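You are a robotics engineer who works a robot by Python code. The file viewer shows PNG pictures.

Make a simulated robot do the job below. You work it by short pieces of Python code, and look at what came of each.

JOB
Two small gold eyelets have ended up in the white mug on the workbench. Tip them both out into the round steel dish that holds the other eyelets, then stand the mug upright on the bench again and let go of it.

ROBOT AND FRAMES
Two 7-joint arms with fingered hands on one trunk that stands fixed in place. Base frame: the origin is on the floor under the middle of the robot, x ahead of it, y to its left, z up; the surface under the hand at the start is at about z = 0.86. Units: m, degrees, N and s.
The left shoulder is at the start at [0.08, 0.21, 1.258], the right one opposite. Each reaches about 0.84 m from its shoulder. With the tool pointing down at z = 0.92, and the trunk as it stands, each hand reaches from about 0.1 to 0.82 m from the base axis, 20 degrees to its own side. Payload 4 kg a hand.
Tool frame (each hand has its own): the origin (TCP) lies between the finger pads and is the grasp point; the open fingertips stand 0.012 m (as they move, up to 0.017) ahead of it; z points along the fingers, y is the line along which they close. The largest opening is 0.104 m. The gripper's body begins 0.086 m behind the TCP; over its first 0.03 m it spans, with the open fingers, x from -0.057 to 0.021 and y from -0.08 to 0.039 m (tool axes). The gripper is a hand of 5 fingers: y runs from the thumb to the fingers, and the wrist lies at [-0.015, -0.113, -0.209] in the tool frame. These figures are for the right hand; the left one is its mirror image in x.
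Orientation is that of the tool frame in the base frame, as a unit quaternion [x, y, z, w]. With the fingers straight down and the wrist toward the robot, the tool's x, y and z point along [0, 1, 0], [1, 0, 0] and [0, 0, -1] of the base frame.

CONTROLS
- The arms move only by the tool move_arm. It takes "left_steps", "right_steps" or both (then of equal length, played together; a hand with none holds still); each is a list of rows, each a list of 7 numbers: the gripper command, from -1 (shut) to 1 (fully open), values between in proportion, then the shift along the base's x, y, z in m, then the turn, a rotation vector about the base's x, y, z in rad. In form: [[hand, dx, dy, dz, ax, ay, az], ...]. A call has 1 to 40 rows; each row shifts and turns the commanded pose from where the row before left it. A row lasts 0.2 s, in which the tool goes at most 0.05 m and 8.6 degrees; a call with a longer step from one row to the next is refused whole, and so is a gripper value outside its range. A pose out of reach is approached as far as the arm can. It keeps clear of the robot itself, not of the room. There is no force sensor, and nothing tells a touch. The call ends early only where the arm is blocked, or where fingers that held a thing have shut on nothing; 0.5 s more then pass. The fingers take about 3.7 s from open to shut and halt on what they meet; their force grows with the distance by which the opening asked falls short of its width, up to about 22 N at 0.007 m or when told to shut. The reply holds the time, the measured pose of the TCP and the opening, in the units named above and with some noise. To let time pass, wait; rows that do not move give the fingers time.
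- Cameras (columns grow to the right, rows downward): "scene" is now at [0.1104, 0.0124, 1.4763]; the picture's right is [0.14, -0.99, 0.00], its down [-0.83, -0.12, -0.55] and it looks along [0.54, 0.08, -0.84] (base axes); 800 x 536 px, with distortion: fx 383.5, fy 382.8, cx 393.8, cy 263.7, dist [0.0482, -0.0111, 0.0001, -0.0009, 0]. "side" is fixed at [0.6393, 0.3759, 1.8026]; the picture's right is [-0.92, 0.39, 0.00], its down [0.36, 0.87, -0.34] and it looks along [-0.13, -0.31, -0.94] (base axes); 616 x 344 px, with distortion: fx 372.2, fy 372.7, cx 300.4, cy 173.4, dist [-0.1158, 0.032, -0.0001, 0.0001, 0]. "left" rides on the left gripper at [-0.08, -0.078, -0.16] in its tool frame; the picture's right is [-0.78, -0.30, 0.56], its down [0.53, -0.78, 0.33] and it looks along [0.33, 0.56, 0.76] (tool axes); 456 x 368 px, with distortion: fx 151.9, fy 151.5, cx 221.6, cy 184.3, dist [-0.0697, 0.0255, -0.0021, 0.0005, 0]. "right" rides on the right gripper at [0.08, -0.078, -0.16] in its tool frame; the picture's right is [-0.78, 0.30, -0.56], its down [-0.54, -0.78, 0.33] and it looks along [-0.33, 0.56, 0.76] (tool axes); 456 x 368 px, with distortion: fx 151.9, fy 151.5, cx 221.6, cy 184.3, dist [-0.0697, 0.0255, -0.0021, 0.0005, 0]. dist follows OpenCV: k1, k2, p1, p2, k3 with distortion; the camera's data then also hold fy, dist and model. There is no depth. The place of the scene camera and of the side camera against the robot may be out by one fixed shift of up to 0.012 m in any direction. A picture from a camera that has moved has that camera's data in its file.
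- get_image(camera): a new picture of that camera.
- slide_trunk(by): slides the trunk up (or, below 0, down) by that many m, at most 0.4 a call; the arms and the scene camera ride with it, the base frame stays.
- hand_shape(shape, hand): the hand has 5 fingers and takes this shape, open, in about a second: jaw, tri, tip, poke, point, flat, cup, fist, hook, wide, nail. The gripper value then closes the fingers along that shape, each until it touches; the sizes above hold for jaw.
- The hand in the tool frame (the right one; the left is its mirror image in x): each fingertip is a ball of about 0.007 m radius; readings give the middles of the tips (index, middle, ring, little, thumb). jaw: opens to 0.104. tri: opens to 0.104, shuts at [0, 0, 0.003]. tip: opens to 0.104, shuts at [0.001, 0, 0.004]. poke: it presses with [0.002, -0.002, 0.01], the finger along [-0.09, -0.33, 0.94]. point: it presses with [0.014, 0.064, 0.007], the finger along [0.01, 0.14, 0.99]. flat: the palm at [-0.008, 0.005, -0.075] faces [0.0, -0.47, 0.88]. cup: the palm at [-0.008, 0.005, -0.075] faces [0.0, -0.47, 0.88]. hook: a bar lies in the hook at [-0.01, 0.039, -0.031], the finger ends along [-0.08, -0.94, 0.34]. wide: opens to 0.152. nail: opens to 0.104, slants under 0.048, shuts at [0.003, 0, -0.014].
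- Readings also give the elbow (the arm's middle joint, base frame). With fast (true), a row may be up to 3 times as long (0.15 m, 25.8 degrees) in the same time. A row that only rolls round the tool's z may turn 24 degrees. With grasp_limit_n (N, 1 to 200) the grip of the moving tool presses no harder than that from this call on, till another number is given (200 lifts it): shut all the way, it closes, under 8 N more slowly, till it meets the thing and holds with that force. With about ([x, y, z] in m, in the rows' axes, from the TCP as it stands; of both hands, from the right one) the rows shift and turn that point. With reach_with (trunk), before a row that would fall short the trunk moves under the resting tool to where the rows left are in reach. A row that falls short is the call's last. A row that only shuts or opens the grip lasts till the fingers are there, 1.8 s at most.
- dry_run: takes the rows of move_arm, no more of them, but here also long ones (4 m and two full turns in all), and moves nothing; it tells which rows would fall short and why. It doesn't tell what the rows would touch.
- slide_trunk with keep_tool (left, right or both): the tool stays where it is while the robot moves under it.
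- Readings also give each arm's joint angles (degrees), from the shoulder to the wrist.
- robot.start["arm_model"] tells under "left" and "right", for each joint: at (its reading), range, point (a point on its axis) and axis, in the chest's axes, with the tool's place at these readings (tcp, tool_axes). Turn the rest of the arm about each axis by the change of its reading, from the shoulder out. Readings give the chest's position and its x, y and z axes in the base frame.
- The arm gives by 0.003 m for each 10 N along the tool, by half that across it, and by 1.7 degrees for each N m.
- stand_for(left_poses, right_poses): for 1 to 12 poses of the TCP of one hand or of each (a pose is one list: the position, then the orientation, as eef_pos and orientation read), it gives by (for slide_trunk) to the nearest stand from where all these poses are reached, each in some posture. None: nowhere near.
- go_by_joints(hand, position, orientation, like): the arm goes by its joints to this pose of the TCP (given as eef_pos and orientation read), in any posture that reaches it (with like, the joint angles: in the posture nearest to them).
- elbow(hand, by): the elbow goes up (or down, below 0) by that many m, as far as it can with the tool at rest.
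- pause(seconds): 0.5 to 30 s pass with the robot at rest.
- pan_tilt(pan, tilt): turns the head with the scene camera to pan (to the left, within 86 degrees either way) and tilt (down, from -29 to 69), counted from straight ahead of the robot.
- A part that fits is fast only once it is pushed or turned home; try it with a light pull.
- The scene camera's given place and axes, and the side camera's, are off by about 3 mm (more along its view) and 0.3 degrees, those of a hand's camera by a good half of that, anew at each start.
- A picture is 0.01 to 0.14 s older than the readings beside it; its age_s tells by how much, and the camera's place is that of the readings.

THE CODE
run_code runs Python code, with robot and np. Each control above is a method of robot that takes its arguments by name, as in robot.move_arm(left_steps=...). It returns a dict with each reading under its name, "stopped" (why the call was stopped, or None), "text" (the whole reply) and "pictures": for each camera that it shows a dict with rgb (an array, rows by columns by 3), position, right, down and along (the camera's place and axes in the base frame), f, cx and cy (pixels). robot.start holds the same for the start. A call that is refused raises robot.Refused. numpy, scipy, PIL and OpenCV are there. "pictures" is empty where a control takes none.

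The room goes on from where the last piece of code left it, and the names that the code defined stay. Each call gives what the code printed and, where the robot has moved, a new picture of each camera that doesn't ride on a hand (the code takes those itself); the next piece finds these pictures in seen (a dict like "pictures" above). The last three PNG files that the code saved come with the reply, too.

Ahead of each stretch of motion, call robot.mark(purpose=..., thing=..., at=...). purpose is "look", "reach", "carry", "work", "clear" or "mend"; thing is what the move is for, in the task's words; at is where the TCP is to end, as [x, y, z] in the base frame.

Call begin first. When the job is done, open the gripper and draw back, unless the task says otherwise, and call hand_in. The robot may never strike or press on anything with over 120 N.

Request:
begin()

```text
The code runs in /workdir/runs/start0.
clock: 0.0
left_eef_pos: [0.3741, 0.3082, 1.2011]
left_orientation: [0.707, 0.707, -0.001, 0.0]
left_grip_width: 0.1039
left_shape: jaw
left_fingertips: [[-0.006, 0.0582, 0.0028], [0.0111, 0.0595, 0.0048], [0.0288, 0.0596, 0.0004], [0.0432, 0.0574, -0.0185], [-0.0004, -0.0581, 0.0012]]
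left_joint angles: [70.7, 77.6, -34.9, 121.3, 79.3, -115.3, 33.4]
left_elbow: [0.1635, 0.4842, 1.1787]
right_eef_pos: [0.5873, -0.0736, 1.2436]
right_orientation: [0.707, 0.707, -0.001, -0.001]
right_grip_width: 0.1036
right_shape: jaw
right_fingertips: [[0.0055, 0.0583, 0.0033], [-0.0105, 0.0587, 0.0037], [-0.028, 0.0587, 0.0002], [-0.0428, 0.0572, -0.0191], [0.0004, -0.0586, 0.0028]]
right_joint angles: [-0.5, 82.1, -25.3, 74.5, 19.3, -115.4, 27.4]
right_elbow: [0.3784, -0.216, 1.1973]
trunk travel left (down, up): [-0.633, 0.207]
chest position: [0.0036, 0.0007, 1.2584]
chest axes: [[1.0, 0.0, -0.0027], [0.0, 1.0, -0.001], [0.0027, 0.001, 1.0]]
head pan, tilt: [8.0, 56.5]
at 0 s; pictures: scene, side
```

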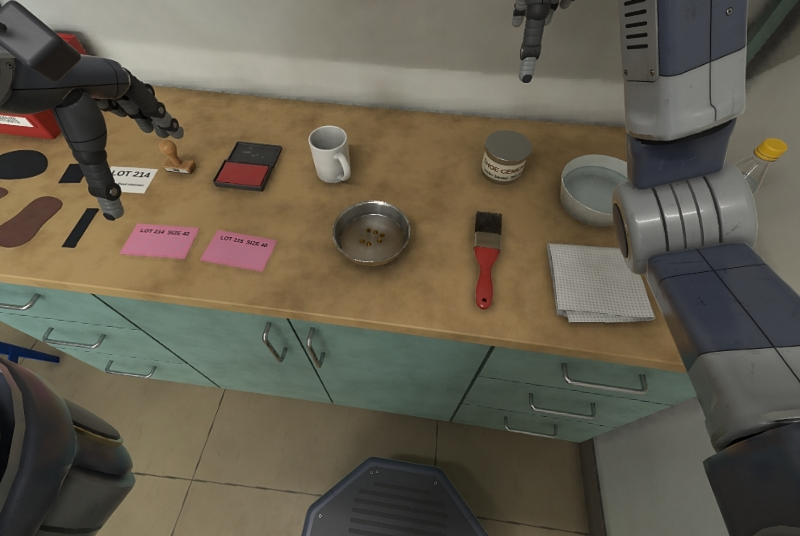

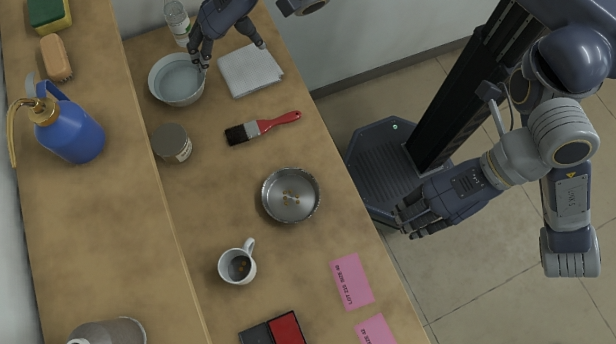

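```python
from PIL import Image
import cv2
S=robot.start
print(S.keys())
print(S['arm_model'])
P=S['pictures']
for k,v in P.items():
    print(k,{a:b for a,b in v.items() if a!='rgb'})
def crop(p,box,s,name):
    im=Image.fromarray(np.asarray(p['rgb']).astype(np.uint8)).crop(box)
    im=im.resize((im.width*s,im.height*s),Image.BICUBIC); im.save(name)
crop(P['scene'],(290,110,430,280),6,'a.png')
crop(P['side'],(200,155,340,300),7,'b.png')
```

```text
dict_keys(['stopped', 'text', 'clock', 'left_eef_pos', 'left_orientation', 'left_grip_width', 'left_shape', 'left_fingertips', 'left_joint angles', 'left_elbow', 'right_eef_pos', 'right_orientation', 'right_grip_width', 'right_shape', 'right_fingertips', 'right_joint angles', 'right_elbow', 'trunk travel left (down, up)', 'chest position', 'chest axes', 'head pan, tilt', 'pictures', 'arm_model'])
{'left': {'at': [70.73, 77.62, -34.86, 121.28, 79.32, -115.35, 33.44], 'range': [[-107.0, 107.0], [-66.0, 124.0], [-147.0, 147.0], [2.0, 147.0], [-164.0, 164.0], [-115.0, 115.0], [-172.0, 172.0]], 'point': [[0.0765, 0.2086, 0.0705], [0.0767, 0.2087, 0.0005], [0.1057, 0.2917, -0.0186], [0.1616, 0.4858, -0.0793], [0.1827, 0.4224, -0.0075], [0.2523, 0.3207, 0.155], [0.2947, 0.3207, 0.0993]], 'axis': [[-0.0027, -0.001, 1.0], [0.944, -0.3299, 0.0022], [-0.3228, -0.9223, 0.2126], [0.7357, -0.3858, -0.5567], [-0.3413, 0.4988, -0.7967], [-0.4386, -0.8342, -0.3344], [-0.6052, -0.0009, 0.7961]], 'slides': [False, False, False, False, False, False, False], 'tcp': [0.3667, 0.3059, -0.0538], 'tool_axes': [[-0.0001, 1.0, 0.001], [1.0, 0.0001, 0.0043], [0.0043, 0.001, -1.0]]}, 'right': {'at': [-0.5, 82.13, -25.35, 74.49, 19.32, -115.43, 27.43], 'range': [[-107.0, 107.0], [-66.0, 124.0], [-147.0, 147.0], [2.0, 147.0], [-164.0, 164.0], [-115.0, 115.0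], [-172.0, 172.0]], 'point': [[0.0765, -0.2114, 0.0701], [0.0767, -0.2113, 0.0001], [0.1658, -0.2105, -0.012], [0.3716, -0.2173, -0.0581], [0.3894, -0.1753, 0.0287], [0.4666, -0.0906, 0.1975], [0.509, -0.0905, 0.1418]], 'axis': [[0.0027, 0.001, -1.0], [0.0087, -1.0, -0.001], [0.9909, 0.0087, -0.1343], [0.0653, -0.9036, 0.4233], [0.3783, 0.415, 0.8275], [0.3671, -0.8878, 0.2774], [0.6051, 0.0014, -0.7962]], 'slides': [False, False, False, False, False, False, False], 'tcp': [0.5809, -0.0753, -0.0112], 'tool_axes': [[-0.0004, 1.0, 0.0015], [1.0, 0.0004, 0.0041], [0.0041, 0.0015, -1.0]]}}
scene {'position': array([0.1104, 0.0124, 1.4763]), 'right': array([ 1.398e-01, -9.902e-01,  7.000e-04]), 'down': array([-0.8269, -0.1171, -0.55  ]), 'along': array([ 0.5447,  0.0763, -0.8352]), 'f': 383.5, 'cx': 393.8, 'cy': 263.7, 'fy': 382.8, 'dist': array([ 0.0482, -0.0111,  0.0001, -0.0009,  0.    ]), 'model': 'radial', 'age_s': 0.104}
right {'position': array([0.5084, 0.006 , 1.4047]), 'right': array([ 0.2962, -0.7768,  0.5558]), 'down': array([-0.7777, -0.534 , -0.3318]), 'along': array([ 0.5545, -0.3339, -0.7622]), 'f': 151.9, 'cx': 221.6, 'cy': 184.3, 'fy': 151.5, 'dist': array([-0.0697,  0.0255, -0.0021,  0.0005,  0.    ]), 'model': 'radial', 'age_s': 0.108}
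left {'position': array([0.2953, 0.2276, 1.3605]), 'right': array([-0.2975, -0.777 , -0.5548]), 'down': array([-0.7778,  0.5341, -0.331 ]), 'along': array([ 0.5536,  0.3331, -0.7633]), 'f': 151.9, 'cx': 221.6, 'cy': 184.3, 'fy': 151.5, 'dist': array([-0.0697,  0.0255, -0.0021,  0.0005,  0.    ]), 'model': 'radial', 'age_s': 0.105}
side {'position': array([0.6393, 0.3759, 1.8026]), 'right': array([-0.9227,  0.3856,  0.    ]), 'down': array([ 0.3627,  0.8678, -0.3398]), 'along': array([-0.131 , -0.3135, -0.9405]), 'f': 372.2, 'cx': 300.4, 'cy': 173.4, 'fy': 372.7, 'dist': array([-1.158e-01,  3.200e-02, -1.000e-04,  1.000e-04,  0.000e+00]), 'model': 'radial', 'age_s': 0.11}
at 0 s; pictures: a.png, b.png
```

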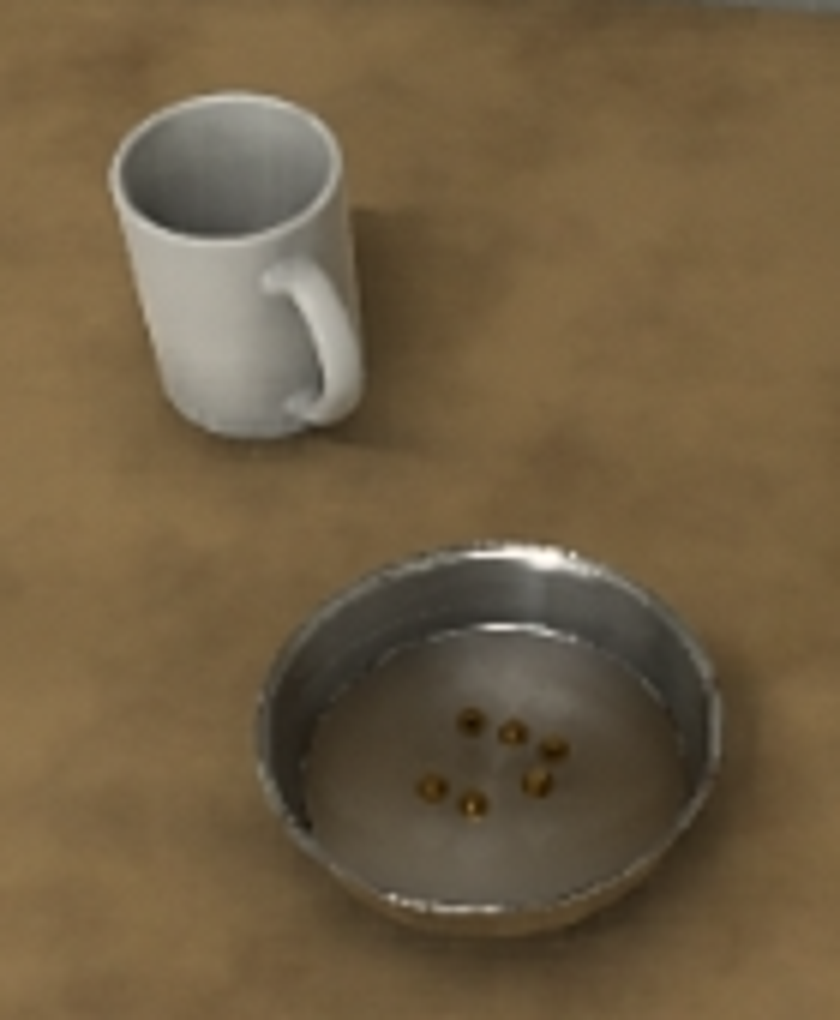

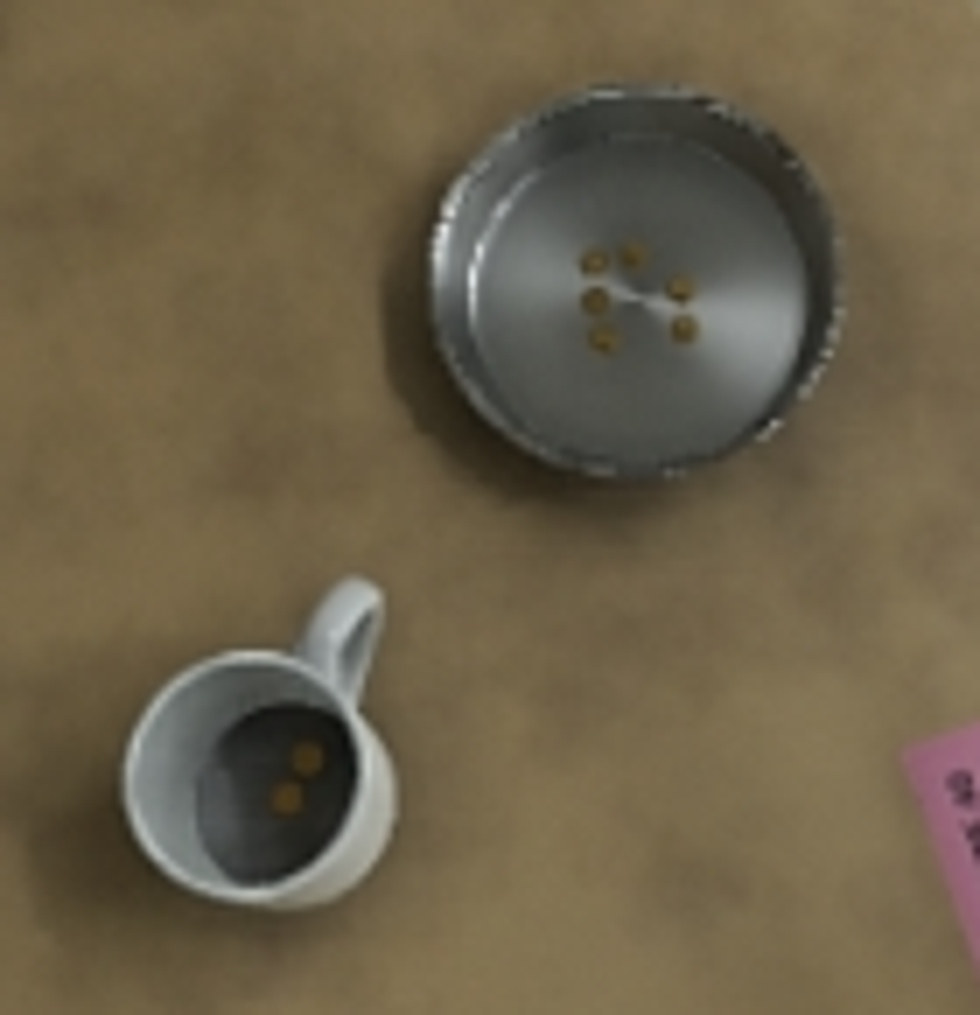

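```python
from scipy.spatial.transform import Rotation as Rot
from scipy.optimize import least_squares
def K(p): return np.array([[p['f'],0,p['cx']],[0,p['fy'],p['cy']],[0,0,1.]])
def ray(p,uv):
    n=cv2.undistortPoints(np.array([[uv]],float),K(p),np.array(p['dist']))[0,0]
    d=n[0]*p['right']+n[1]*p['down']+p['along']; return np.array(p['position']),d/np.linalg.norm(d)
def onz(p,uv,z):
    o,d=ray(p,uv); return o+d*(z-o[2])/d[2]
def proj(p,X):
    X=np.atleast_2d(X)-p['position']
    C=np.stack([X@p['right'],X@p['down'],X@p['along']],1)
    return cv2.projectPoints(C,np.zeros(3),np.zeros(3),K(p),np.array(p['dist']))[0][:,0]
def tri(*rs):
    A=0;b=0
    for o,d in rs:
        M=np.eye(3)-np.outer(d,d);A=A+M;b=b+M@o
    X=np.linalg.solve(A,b)
    return X,[float(np.linalg.norm(np.cross(X-o,d))) for o,d in rs]
sc=lambda x,y:(290+(x+.5)/6-.5,110+(y+.5)/6-.5)
sd=lambda x,y:(200+(x+.5)/7-.5,155+(y+.5)/7-.5)
np.set_printoptions(precision=4,suppress=True,linewidth=150)
for a,b in [((471,721),(603,338)),((513,733),(596,300)),((554,747),(594,263)),((537,782),(633,255)),((472,804),(680,289)),((432,788),(684,329))]:
    print(tri(ray(P['scene'],sc(*a)),ray(P['side'],sd(*b))))
def fitc(obs,x0):
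    def f(x):
        r=[]
        for p,uv in obs:
            q=onz(p,uv,x[2]); r.append(np.hypot(*(q[:2]-x[:2]))-x[3])
        return r
    s=least_squares(f,x0);return s.x,np.abs(s.fun).max()
mr=[(P['scene'],sc(*a)) for a in [(116,178),(150,119),(235,95),(310,118),(338,165),(300,220),(220,243),(150,228)]]+[(P['side'],sd(*a)) for a in [(130,775),(165,692),(250,655),(330,688),(366,775),(325,862),(245,895),(165,860)]]
print('mug rim',fitc(mr,[.65,.2,.95,.04]))
dr=[(P['scene'],sc(*a)) for a in [(262,735),(320,622),(420,560),(520,548),(640,595),(717,720),(660,838),(560,897),(460,910),(340,872)]]+[(P['side'],sd(*a)) for a in [(436,270),(490,150),(630,92),(770,140),(840,290),(775,428),(630,472),(490,415)]]
print('dish rim',fitc(dr,[.55,.1,.9,.07]))
for z in [.85,.86,.87]:
    print(z,[onz(P['scene'],sc(*a),z) for a in [(175,405),(250,437),(300,430)]],[onz(P['side'],sd(*a),z) for a in [(397,810),(360,882),(295,907)]])
print('handle top',tri(ray(P['scene'],sc(300,272)),ray(P['side'],sd(335,625))))
print('handle',tri(ray(P['scene'],sc(345,370)),ray(P['side'],sd(365,590))))
Image.fromarray(P['left']['rgb']).resize((912,736),Image.BICUBIC).save('l.png')
Image.fromarray(P['right']['rgb']).resize((912,736),Image.BICUBIC).save('r.png')
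crop(P['side'],(0,0,616,344),2,'s.png')
```

```text
(array([0.5756, 0.1281, 0.8762]), [0.0013355583627163682, 0.001335558362716356])
(array([0.5726, 0.1135, 0.8761]), [0.0012650270709138986, 0.0012650270709138464])
(array([0.5682, 0.0996, 0.8764]), [0.0007480504892951698, 0.0007480504892951671])
(array([0.5535, 0.1026, 0.8763]), [0.0010770673616671655, 0.0010770673616671109])
(array([0.5422, 0.1217, 0.876 ]), [0.0014448186989855364, 0.0014448186989854809])
(array([0.5468, 0.136 , 0.8756]), [0.0011255325468299588, 0.0011255325468299418])
mug rim (array([0.7408, 0.2388, 0.9547, 0.0381]), np.float64(0.0009935897235669247))
dish rim (array([0.5577, 0.1181, 0.9001, 0.0724]), np.float64(0.0019767740508202097))
0.85 [array([0.7299, 0.2725, 0.85  ]), array([0.7175, 0.2406, 0.85  ]), array([0.7239, 0.2228, 0.85  ])] [array([0.7083, 0.2539, 0.85  ]), array([0.7295, 0.2725, 0.85  ]), array([0.7541, 0.2719, 0.85  ])]
0.86 [array([0.72  , 0.2684, 0.86  ]), array([0.7078, 0.2369, 0.86  ]), array([0.7141, 0.2194, 0.86  ])] [array([0.7076, 0.2552, 0.86  ]), array([0.7286, 0.2736, 0.86  ]), array([0.7529, 0.273 , 0.86  ])]
0.87 [array([0.7101, 0.2642, 0.87  ]), array([0.6981, 0.2333, 0.87  ]), array([0.7043, 0.216 , 0.87  ])] [array([0.7069, 0.2564, 0.87  ]), array([0.7276, 0.2747, 0.87  ]), array([0.7517, 0.2741, 0.87  ])]
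handle top (array([0.6984, 0.2041, 0.9502]), [0.0009383369847398367, 0.000938336984739902])
handle (array([0.6871, 0.1901, 0.9188]), [0.0005626047274951969, 0.0005626047274953515])
at 0 s; pictures: l.png, r.png, s.png
```

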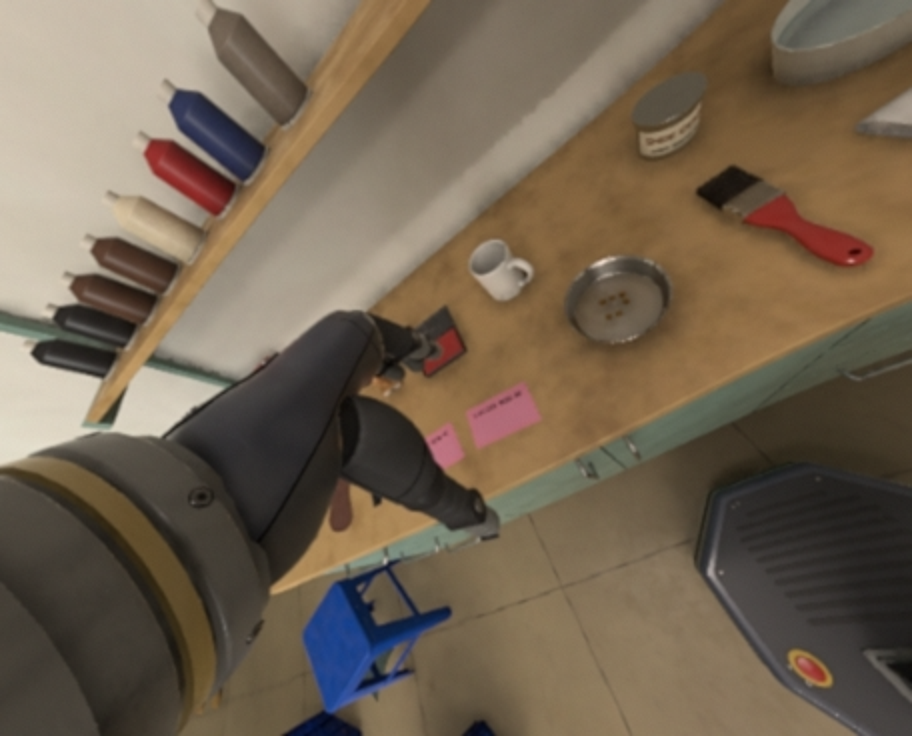

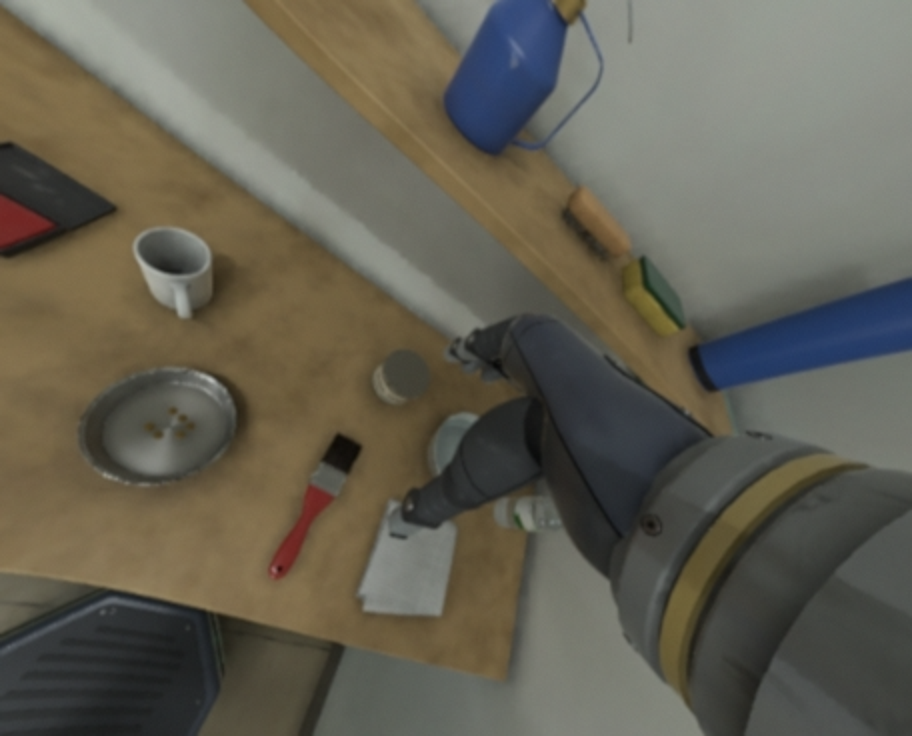

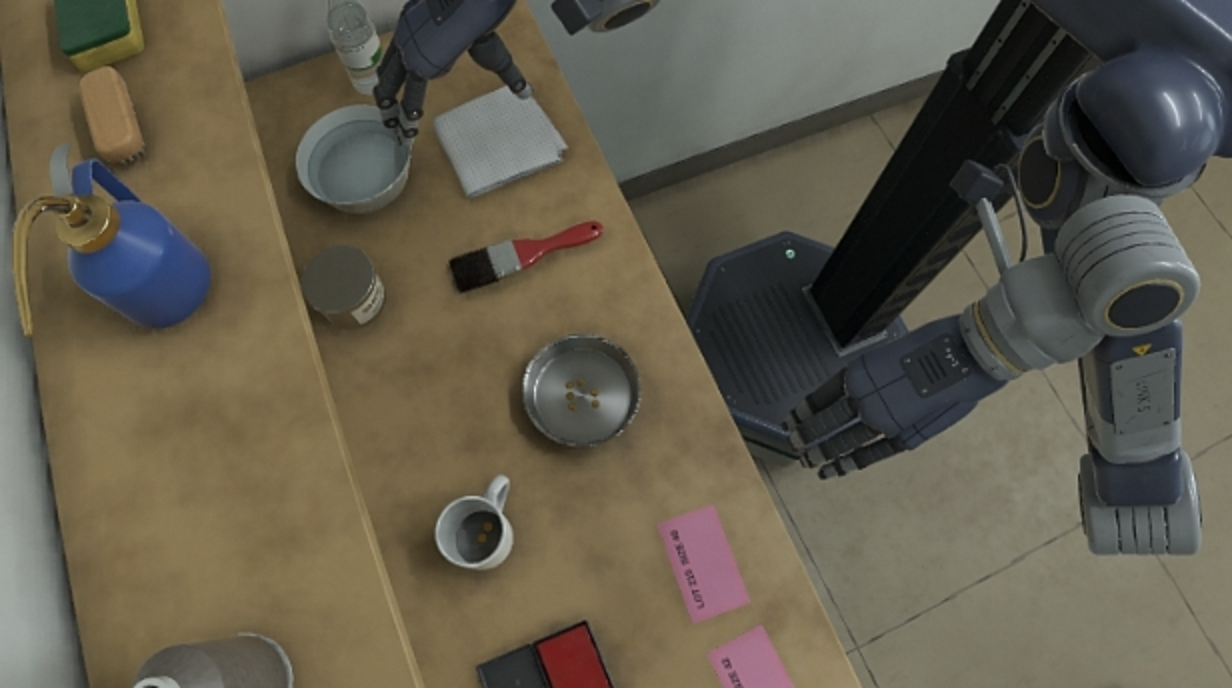

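```python
crop(P['left'],(200,100,360,240),7,'l.png')
crop(P['right'],(0,60,160,260),6,'r.png')
crop(P['scene'],(110,110,330,290),5,'s.png')
```

```text
at 0 s; pictures: l.png, r.png, s.png
```

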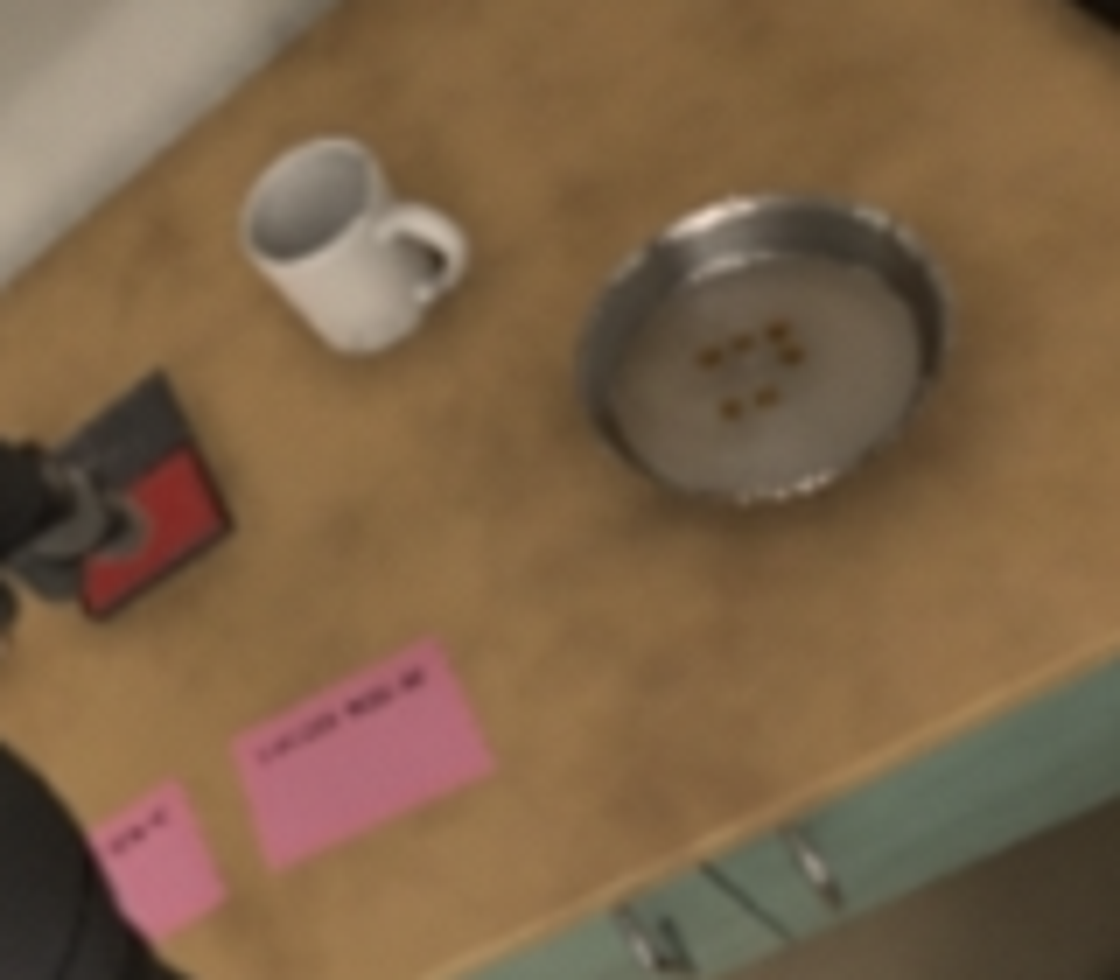

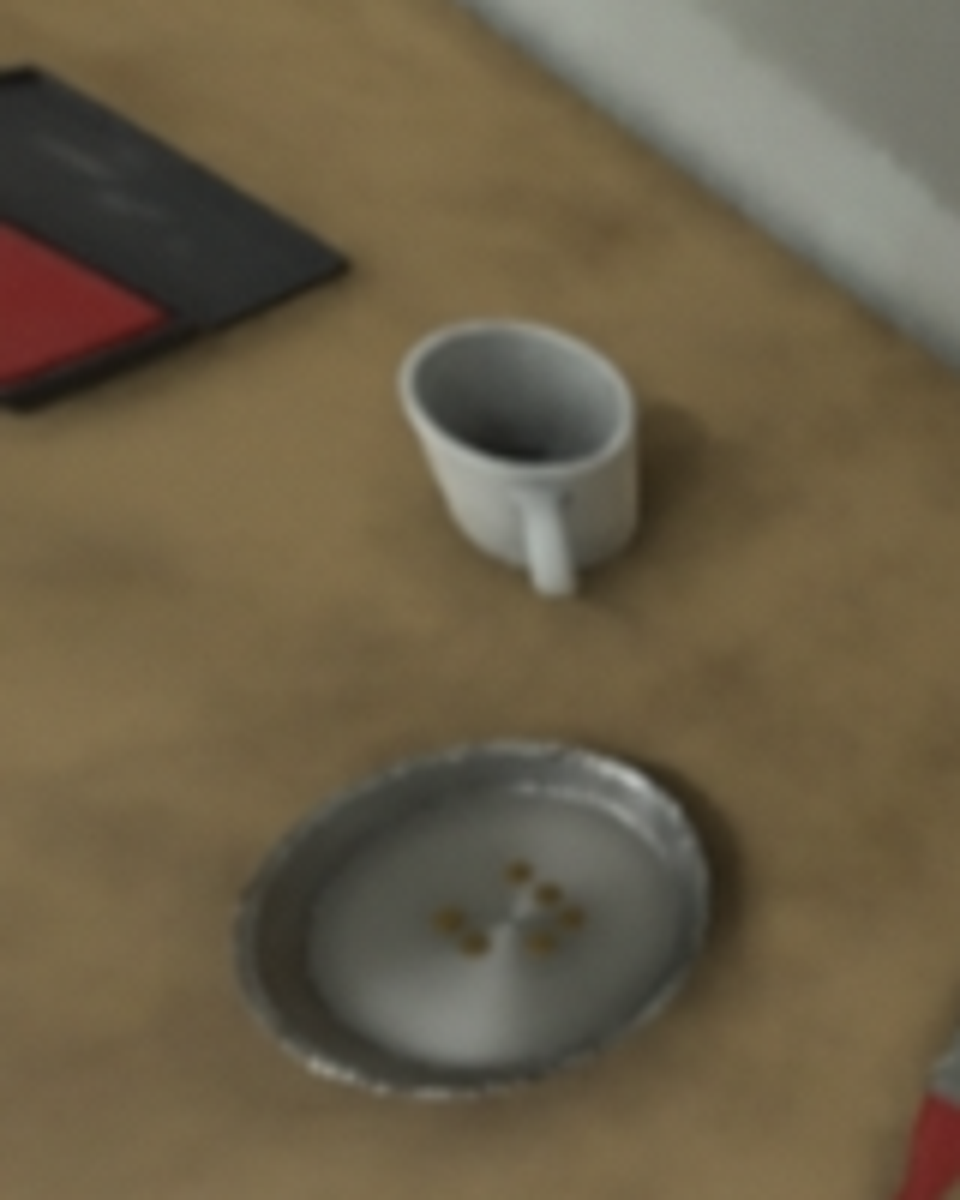

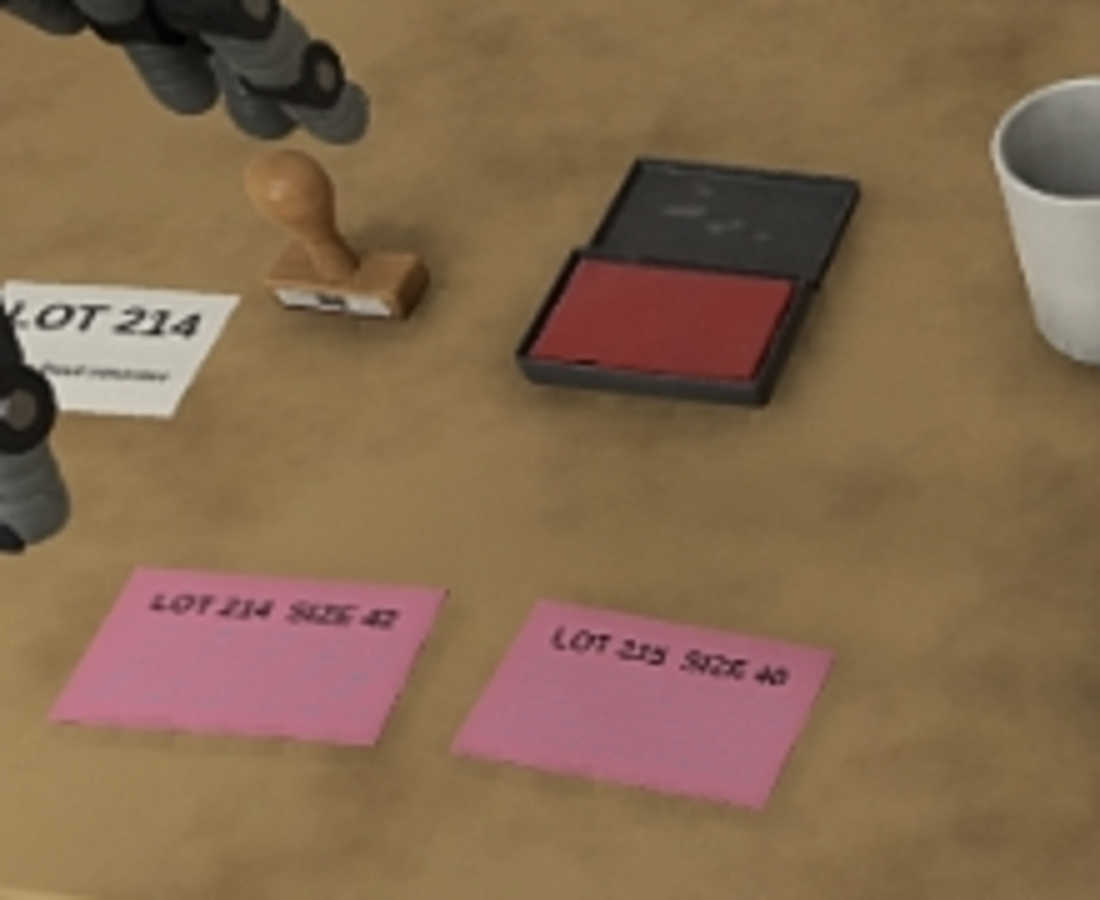

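```python
mk=lambda x0,y0,s:(lambda x,y:(x0+(x+.5)/s-.5,y0+(y+.5)/s-.5))
lf=mk(200,100,7); rt=mk(0,60,6); s5=mk(110,110,5); h2=mk(0,0,2)
E=[((471,721),(603,338),(709,357),(518,873)),((513,733),(596,300),(742,344),(548,894)),((554,747),(594,263),(778,331),(571,918)),((537,782),(633,255),(792,356),(541,943)),((472,804),(680,289),(766,399),(474,944)),((432,788),(684,329),(731,409),(449,919))]
for a,b,c,d in E:
    print(tri(ray(P['scene'],sc(*a)),ray(P['side'],sd(*b)))[0],tri(ray(P['left'],lf(*c)),ray(P['right'],rt(*d))))
mr2=[(P['left'],lf(*a)) for a in [(246,220),(275,167),(335,141),(375,175),(350,230),(285,264)]]+[(P['right'],rt(*a)) for a in [(406,380),(440,335),(500,324),(590,355),(630,410),(600,455),(530,470),(450,445)]]
print(fitc(mr2,[.74,.24,.95,.04]))
print('cards')
for a,b,c in [((540,600),(695,622),(231,742)),((836,652),(658,524),(436,637)),((763,809),(713,505),(496,768)),((451,749),(750,601),(273,872))]:
    print(tri(ray(P['scene'],s5(*a)),ray(P['side'],h2(*b))),tri(ray(P['scene'],s5(*a)),ray(P['left'],lf(*c))),onz(P['left'],lf(*c),.86))
print('pad',[onz(P['scene'],s5(*a),.875) for a in [(638,158),(860,182),(765,390),(517,355)]])
print('stamp',onz(P['scene'],s5(345,290),.875),onz(P['scene'],s5(288,180),.93))
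# shelf front edge: planes from side, right and left cameras
def plane(p,a,b):
    o,d1=ray(p,a);_,d2=ray(p,b);n=np.cross(d1,d2);n/=np.linalg.norm(n);return n,n@o
n1,c1=plane(P['side'],h2(240,80),h2(415,680))
for uv in [(275,0),(400,125),(520,245)]:
    o,d=ray(P['right'],h2(*uv)); print('shelf top',o+d*(c1-n1@o)/(n1@d))
for uv in [(243,0),(400,152)]:
    o,d=ray(P['right'],h2(*uv)); print('shelf under',o+d*(c1-n1@o)/(n1@d))
for uv in [(430,0),(300,160),(105,420)]:
    o,d=ray(P['left'],h2(*uv)); print('shelf under L',o+d*(c1-n1@o)/(n1@d))
print('wall',[onz(P['scene'],uv,.865) for uv in [(200,91),(400,108),(600,124)]])
print('front',[onz(P['scene'],uv,.865) for uv in [(0,275),(300,312),(650,364)]])
print('tin',onz(P['scene'],(503,172),.865),'brush',onz(P['scene'],(488,213),.865),onz(P['scene'],(484,305),.865))
```

```text
[0.5756 0.1281 0.8762] (array([0.5733, 0.1297, 0.8818]), [0.00018425234733862548, 0.00018425234733885382])
[0.5726 0.1135 0.8761] (array([0.5709, 0.1151, 0.8796]), [4.0828706388741374e-05, 4.082870638874088e-05])
[0.5682 0.0996 0.8764] (array([0.5656, 0.1009, 0.8813]), [0.00016814979033169902, 0.00016814979033156523])
[0.5535 0.1026 0.8763] (array([0.5512, 0.1037, 0.8808]), [0.0002204885211388594, 0.00022048852113883447])
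[0.5422 0.1217 0.876 ] (array([0.5401, 0.1236, 0.8805]), [0.00032139261803936, 0.000321392618039302])
[0.5468 0.136  0.8756] (array([0.545 , 0.1374, 0.8808]), [0.0002751763568079606, 0.00027517635680814935])
(array([0.7379, 0.2391, 0.9616, 0.0376]), np.float64(0.0008361915794348335))
cards
(array([0.5403, 0.4294, 0.8653]), [0.0004814417464947078, 0.0004814417464946068]) (array([0.5475, 0.4368, 0.8545]), [0.0007596399574943506, 0.0007596399574944166]) [0.5441 0.4349 0.86  ]
(array([0.5333, 0.3056, 0.8638]), [0.0002651195394587605, 0.0002651195394589221]) (array([0.5347, 0.3076, 0.8607]), [0.0006075161834476351, 0.0006075161834473961]) [0.5344 0.308  0.86  ]
(array([0.4596, 0.311 , 0.8615]), [0.0003700372045314842, 0.00037003720453151486]) (array([0.4601, 0.3126, 0.8595]), [0.0005668082795212539, 0.000566808279521421]) [0.4594 0.3129 0.86  ]
(array([0.4679, 0.4345, 0.8641]), [0.0003909300867034502, 0.00039093008670347193]) (array([0.4685, 0.4384, 0.8606]), [0.0017221306343454474, 0.0017221306343451117]) [0.4674 0.4398 0.86  ]
pad [array([0.7917, 0.4781, 0.875 ]), array([0.7914, 0.3718, 0.875 ]), array([0.6567, 0.3726, 0.875 ]), array([0.6609, 0.4834, 0.875 ])]
stamp [0.6876 0.572  0.875 ] [0.6933 0.5718 0.93  ]
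shelf top [0.7698 0.1568 1.2771]
shelf top [0.7697 0.0571 1.2762]
shelf top [ 0.7704 -0.0793  1.2717]
shelf under [0.7744 0.1796 1.2592]
shelf under [0.7744 0.0488 1.2572]
shelf under L [0.7733 0.1334 1.2628]
shelf under L [0.7739 0.3547 1.2633]
shelf under L [0.7793 1.0785 1.2516]
wall [array([0.9788, 0.6507, 0.865 ]), array([0.9886, 0.1196, 0.865 ]), array([ 0.9884, -0.3766,  0.865 ])]
front [array([0.3855, 0.7673, 0.865 ]), array([0.3853, 0.217 , 0.865 ]), array([ 0.3759, -0.3651,  0.865 ])]
tin [ 0.7888 -0.1406  0.865 ] brush [ 0.6621 -0.1085  0.865 ] [ 0.4444 -0.1029  0.865 ]
at 0 s; pictures: none, as the robot has not moved
```

```python
AM=S['arm_model']['left']
def fk(q,chest=np.array(S['chest position']),CA=np.array(S['chest axes']).T):
    R=np.eye(3);t=np.zeros(3);pts=[]
    for i in range(7):
        a=np.array(AM['axis'][i]);a/=np.linalg.norm(a);p=np.array(AM['point'][i])
        pts.append(chest+CA@(R@p+t))
        Ri=Rot.from_rotvec(a*np.radians(q[i]-AM['at'][i])).as_matrix()
        t=R@(p-Ri@p)+t;R=R@Ri
    return chest+CA@(R@np.array(AM['tcp'])+t),CA@R@np.array(AM['tool_axes']).T,np.array(pts)
p0,R0,pts=fk(AM['at']);print(p0,np.linalg.norm(pts[3]-pts[1]),np.linalg.norm(pts[5]-pts[3]))
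def Rgrasp(phi,p):
    phi,p=np.radians([phi,p])
    z=np.array([np.cos(phi)*np.cos(p),np.sin(phi)*np.cos(p),-np.sin(p)]);y=np.array([-np.sin(phi),np.cos(phi),0]);x=np.cross(y,z)
    return Rot.from_matrix(np.stack([x,y,z],1))
MUG=np.array([0.7385,0.239]);ZB=0.865;ZR=0.959;DISH=np.array([0.556,0.119]);ZD=0.903
az=lambda a:np.array([np.cos(np.radians(a)),np.sin(np.radians(a)),0])
W=np.array([0.015,-0.113,-0.209])
for phi in [-80,-85,-90]:
  for p in [15,20,25]:
    Rg=Rgrasp(phi,p);G=np.r_[MUG,0.922]+0.004*az(phi)
    w=G+Rg.apply(W)
    r=robot.stand_for(left_poses=[list(G)+list(Rg.as_quat())])
    print(phi,p,w,np.hypot(w[0]-.08,w[1]-.21),r['text'])
```

```text
[0.3702 0.3065 1.2033] 0.3006006805732823 0.30063508021910246
-80 15 [0.5922 0.4181 0.9616] 0.5528329142339714 by: -0.3
-80 20 [0.5929 0.4139 0.9794] 0.5519600871085745 by: -0.3
-80 25 [0.5939 0.4082 0.9967] 0.5508212949809945 by: -0.2
-85 15 [0.6083 0.4301 0.9616] 0.5723743674567745 by: None
-85 20 [0.6087 0.4259 0.9794] 0.5711067735589686 by: None
-85 25 [0.6092 0.4202 0.9967] 0.5694262112952093 by: None
-90 15 [0.6255 0.4408 0.9616] 0.5923012655245437 by: None
-90 20 [0.6255 0.4365 0.9794] 0.5906642919723212 by: None
-90 25 [0.6255 0.4308 0.9967] 0.5884761410484589 by: None
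at 0 s; pictures: scene, side
```

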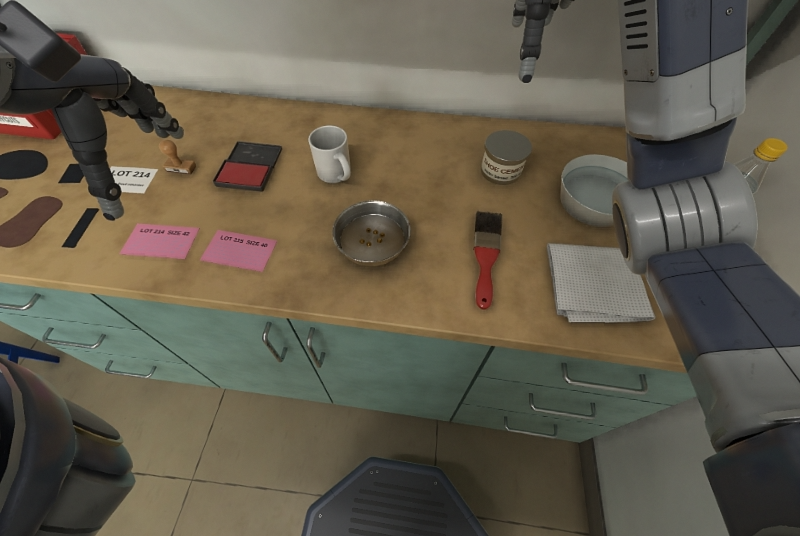

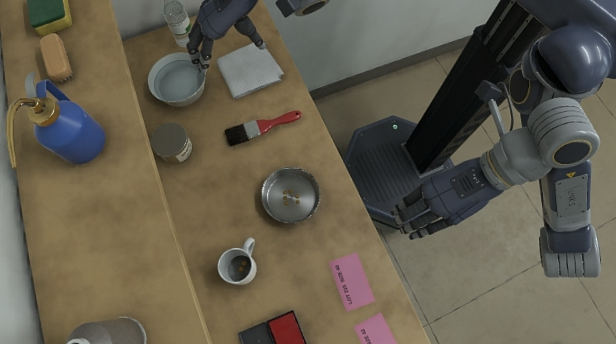

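```python
for e in [2,10,20,30,40,50,60]:
    q=list(AM['at']);q[3]=e;_,_,pts=fk(q);print(e,np.linalg.norm(pts[5]-pts[1]))
def overlay(p,box,s,curves,name):
    im=np.array(Image.fromarray(p['rgb']).crop(box).resize(((box[2]-box[0])*s,(box[3]-box[1])*s),Image.BICUBIC))
    for X,col in curves:
        for u in proj(p,X):
            cv2.circle(im,(int((u[0]-box[0]+.5)*s),int((u[1]-box[1]+.5)*s)),2,col,-1)
    if name: Image.fromarray(im).save(name)
    return im
circ=lambda c,z,r:np.array([np.r_[c,z]+r*az(a) for a in range(0,360,10)])
def mugm(c,zb,zr,ha):
    h=np.array([np.r_[c,(zb+zr)/2+.003+.032*np.sin(t)]+(0.04+.029*np.cos(t))*az(ha) for t in np.linspace(-np.pi/2,np.pi/2,15)])
    return [(circ(c,zr,.04),(255,0,0)),(circ(c,zb,.038),(0,255,0)),(h,(0,0,255))]
m1=mugm([.7408,.2388],.862,.9547,222);m2=mugm([.738,.239],.867,.9616,222)
a=overlay(P['scene'],(295,118,365,188),8,m1,None);b=overlay(P['side'],(205,225,275,295),8,m1,None)
c=overlay(P['left'],(230,115,270,155),14,m2,None);d=overlay(P['right'],(58,108,114,164),10,m2,None)
Image.fromarray(np.vstack([np.hstack([a,b]),np.hstack([c,d])])).save('a.png')
```

```text
2 0.5991194407998833
10 0.5941443914624089
20 0.5838592300338269
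30 0.5691305562493313
40 0.5500704583224676
50 0.5268239890158845
60 0.4995680621179538
at 0 s; pictures: a.png
```

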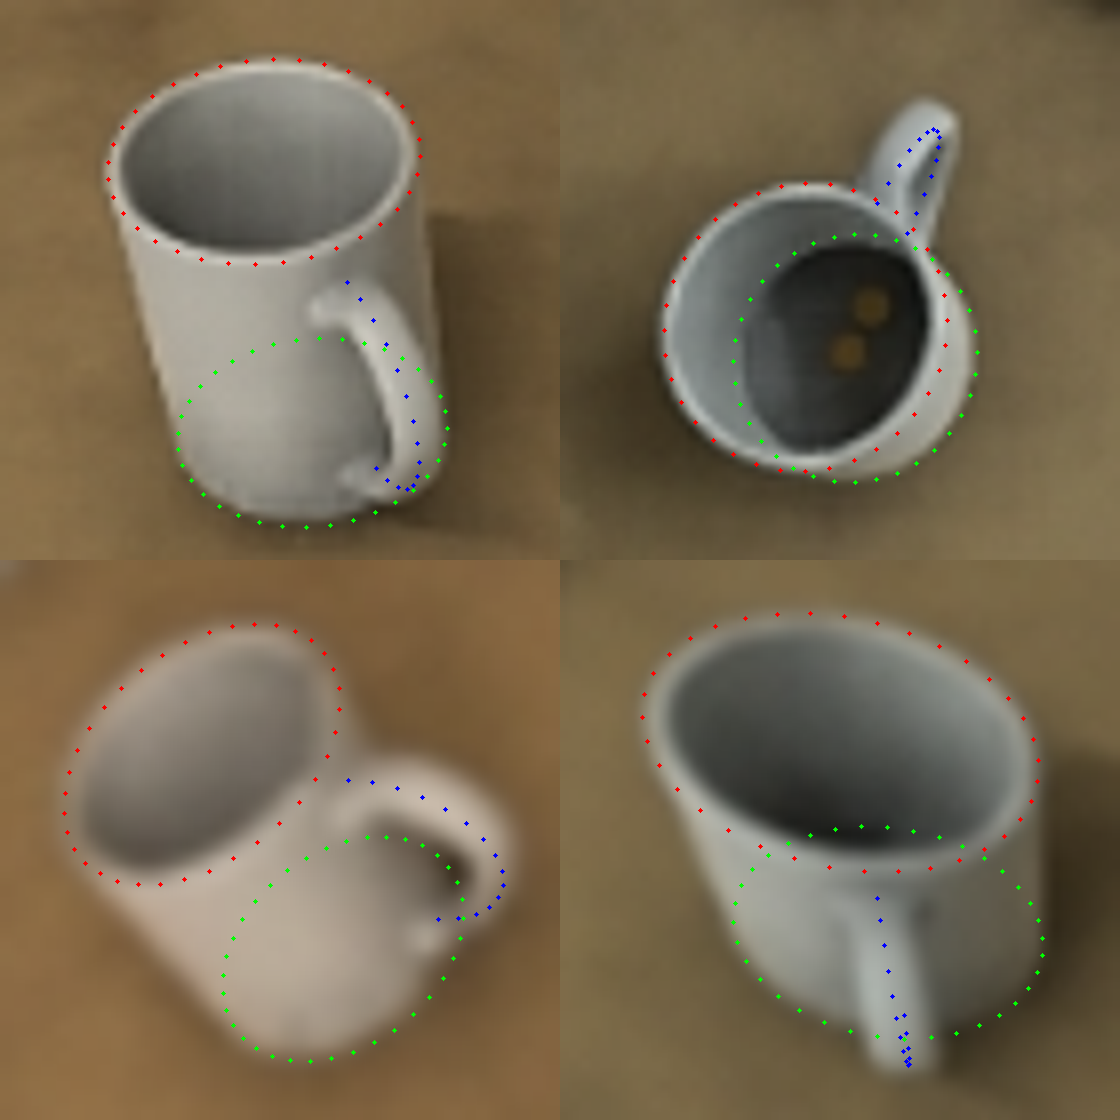

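```python
from scipy.spatial.transform import Slerp
PHI,PIT=-79,22
Rg=Rgrasp(PHI,PIT);G=np.r_[MUG,0.924]
TR=-0.19
ch=np.array(S['chest position'])+[0,0,TR]
rng=np.array(AM['range'])
def ik(p,R,q0):
    def f(q):
        a,B,_=fk(q,ch)
        return np.r_[(a-p)*1000,np.degrees((Rot.from_matrix(B)*R.inv()).as_rotvec())*3,(q-q0)*0.03]
    s=least_squares(f,np.clip(q0,rng[:,0]+.1,rng[:,1]-.1),bounds=(rng[:,0],rng[:,1]));return s.x,np.abs(s.fun[:6]).max()
ss=lambda t:np.clip(t,0,1)**2*(3-2*np.clip(t,0,1))
def bez(Ps,t):
    Ps=[np.array(p,float) for p in Ps]
    while len(Ps)>1: Ps=[a*(1-t)+b*t for a,b in zip(Ps,Ps[1:])]
    return Ps[0]
PRE=G-0.075*az(PHI)+[0,0,0.04]
def reachpath(p0,R0,n=20):
    sl=Slerp([0,1],Rot.concatenate([R0,Rg]))
    return [(bez([p0,p0+[0.12,0.03,0.0],PRE-0.05*az(PHI)+[-0.03,0,0.03],PRE],ss(t)),sl(ss(t))) for t in np.linspace(0,1,n+1)[1:]]
p0=np.array(S['left_eef_pos'])+[0,0,TR];R0=Rot.from_quat(S['left_orientation'])
q=np.array(S['left_joint angles'])
for p,R in reachpath(p0,R0)[1::2]+[(G,Rg)]:
    q,e=ik(p,R,q);pts=fk(q,ch)[2];print(p.round(3),q.round(),round(e,1),'el',pts[3].round(3),'wr',pts[5].round(3))
qg=q.copy()
A0=-84
LIP0=np.r_[MUG,ZR]+0.04*az(A0)
def mugR(psi,th): return Rot.from_euler('z',psi-A0,degrees=True)*Rot.from_rotvec(np.radians(th)*az(A0+90))
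def pose(lip,psi,th):
    M=mugR(psi,th);return lip+M.apply(G-LIP0),M*Rg
CAM=np.array([-.08,-.078,-.16])
for PSI in [-100,-120,-140]:
    print('psi',PSI);q=qg.copy()
    L=np.r_[DISH,0.915]-0.015*az(PSI)
    for t in np.linspace(0,1,11)[1:]:
        p,R=pose(bez([LIP0,LIP0+[0,0,.08],L+[0,0,.07],L],t),A0+(PSI-A0)*t,90*t*t);q,e=ik(p,R,q)
    for th in [90,105,120,135,150]:
        p,R=pose(L,PSI,th);q,e=ik(p,R,q);pts=fk(q,ch)[2];print(th,p.round(3),q.round(),round(e,1),'el',pts[3].round(3),'wr',pts[5].round(3),'cam',(p+R.apply(CAM)).round(3))
```

```text
[0.384 0.311 1.011] [  70.   76.  -36.  119.   78. -113.   32.] 0.0 el [0.166 0.484 0.982] wr [0.27  0.332 1.219]
[0.414 0.317 1.011] [  69.   74.  -37.  112.   75. -109.   29.] 0.0 el [0.171 0.479 0.972] wr [0.297 0.356 1.215]
[0.46  0.326 1.009] [  66.   72.  -37.  103.   73. -103.   26.] 0.0 el [0.184 0.47  0.961] wr [0.34  0.389 1.205]
[0.517 0.335 1.005] [ 61.  71. -37.  89.  73. -96.  23.] 0.0 el [0.205 0.458 0.955] wr [0.393 0.425 1.187]
[0.579 0.34  0.999] [ 55.  71. -35.  74.  74. -88.  19.] 0.0 el [0.231 0.443 0.954] wr [0.449 0.458 1.16 ]
[0.636 0.34  0.991] [ 48.  72. -32.  59.  77. -81.  15.] 0.0 el [0.258 0.425 0.958] wr [0.5   0.481 1.127]
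[0.68  0.335 0.982] [ 42.  73. -29.  45.  81. -75.  11.] 0.0 el [0.281 0.406 0.962] wr [0.538 0.492 1.092]
[0.707 0.326 0.973] [ 38.  73. -26.  36.  85. -72.   7.] 0.0 el [0.296 0.39  0.963] wr [0.562 0.493 1.06 ]
[0.721 0.317 0.966] [ 36.  72. -23.  31.  87. -69.   5.] 0.0 el [0.303 0.38  0.96 ] wr [0.572 0.489 1.037]
[0.724 0.313 0.964] [ 35.  72. -23.  30.  88. -69.   5.] 0.0 el [0.304 0.376 0.957] wr [0.575 0.487 1.028]
[0.738 0.239 0.924] [ 30.  64. -25.  38.  86. -60.   8.] 0.0 el [0.304 0.347 0.921] wr [0.589 0.413 0.988]
psi -100
90 [0.565 0.168 0.955] [ 32.  83. -67.  98.  40. -98.  34.] 0.0 el [0.322 0.382 1.023] wr [0.425 0.127 1.144] cam [0.455 0.051 1.066]
105 [0.563 0.157 0.963] [  25.   88.  -75.   97.   33. -104.   34.] 0.0 el [0.344 0.352 1.052] wr [0.415 0.07  1.129] cam [0.449 0.016 1.035]
120 [0.56  0.144 0.967] [  17.   91.  -85.   94.   28. -110.   33.] 0.0 el [0.362 0.315 1.072] wr [0.406 0.019 1.099] cam [ 0.444 -0.01   0.996]
135 [0.558 0.13  0.968] [   9.   92.  -95.   90.   22. -115.   30.] 0.0 el [0.373 0.275 1.083] wr [ 0.398 -0.024  1.056] cam [ 0.441 -0.025  0.952]
150 [0.556 0.117 0.965] [  -2.  100. -116.   85.   32. -115.   36.] 0.0 el [0.374 0.219 1.131] wr [ 0.393 -0.053  1.004] cam [ 0.441 -0.029  0.905]
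psi -120
90 [0.581 0.162 0.955] [ 36.  77. -61.  98.  46. -86.  11.] 0.0 el [0.304 0.395 0.992] wr [0.436 0.172 1.144] cam [0.438 0.09  1.066]
105 [0.575 0.152 0.963] [ 33.  81. -69. 103.  34. -90.  14.] 0.0 el [0.318 0.384 1.012] wr [0.407 0.121 1.129] cam [0.42  0.059 1.035]
120 [0.569 0.141 0.967] [ 28.  84. -78. 106.  23. -95.  17.] 0.0 el [0.335 0.365 1.031] wr [0.38  0.076 1.099] cam [0.407 0.036 0.996]
135 [0.562 0.129 0.968] [  22.   85.  -89.  106.   12. -101.   18.] 0.0 el [0.35  0.339 1.045] wr [0.359 0.039 1.056] cam [0.399 0.023 0.952]
150 [0.555 0.117 0.965] [  16.   86. -101.  105.    2. -107.   18.] 0.0 el [0.364 0.309 1.052] wr [0.344 0.013 1.004] cam [0.397 0.02  0.905]
psi -140
90 [0.594 0.151 0.955] [ 36.  72. -53.  92.  56. -80. -17.] 0.0 el [0.299 0.387 0.964] wr [0.461 0.21  1.144] cam [0.435 0.132 1.066]
105 [0.585 0.144 0.963] [ 37.  71. -59. 103.  42. -79. -13.] 0.0 el [0.295 0.391 0.961] wr [0.416 0.172 1.129] cam [0.408 0.109 1.035]
120 [0.575 0.135 0.967] [ 37.  70. -68. 111.  25. -79. -10.] 0.0 el [0.293 0.39  0.957] wr [0.376 0.139 1.099] cam [0.387 0.092 0.996]
135 [0.565 0.126 0.968] [ 36.  68. -79. 117.   5. -79.  -7.] 0.0 el [0.292 0.388 0.95 ] wr [0.344 0.111 1.056] cam [0.375 0.082 0.952]
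150 [0.554 0.118 0.965] [ 36.  66. -92. 118. -16. -80.  -4.] 0.0 el [0.291 0.385 0.945] wr [0.32  0.092 1.004] cam [0.373 0.08  0.905]
at 0 s; pictures: none, as the robot has not moved
```

```python
def rows(path,p,R,g):
    out=[]
    for i,(a,B) in enumerate(path):
        gi=g[i] if hasattr(g,'__len__') else g
        out.append([float(gi)]+list(map(float,a-p))+list(map(float,(B*R.inv()).as_rotvec())));p,R=a,B
    return out
def lim(r):
    r=np.array(r);return len(r),np.linalg.norm(r[:,1:4],axis=1).max().round(4),np.degrees(np.linalg.norm(r[:,4:],axis=1)).max().round(2)
TR=-0.16;PSI=-125
p0=np.array(S['left_eef_pos'])+[0,0,TR]
L=np.r_[DISH,0.915]-0.015*az(PSI)
path=reachpath(p0,R0,22)+[(G,Rg)]+[pose(bez([LIP0,LIP0+[0,0,.08],L+[0,0,.07],L],t),A0+(PSI-A0)*t,90*t*t) for t in np.linspace(0,1,9)[1:]]+[pose(L,PSI,th) for th in [105,120,135,145]]
r=rows(path,p0,R0,1);print(lim(r[:22]))
d=robot.dry_run(left_steps=r);print(d['text'])
```

```text
(22, np.float64(0.0289), np.float64(4.67))
every row is in reach
left fingertips at the last pose, as now bent (base frame): [[0.601, 0.084, 1.124], [0.605, 0.088, 1.14], [0.605, 0.088, 1.158], [0.592, 0.079, 1.177], [0.511, 0.159, 1.124]]
at 0 s; pictures: scene, side
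```

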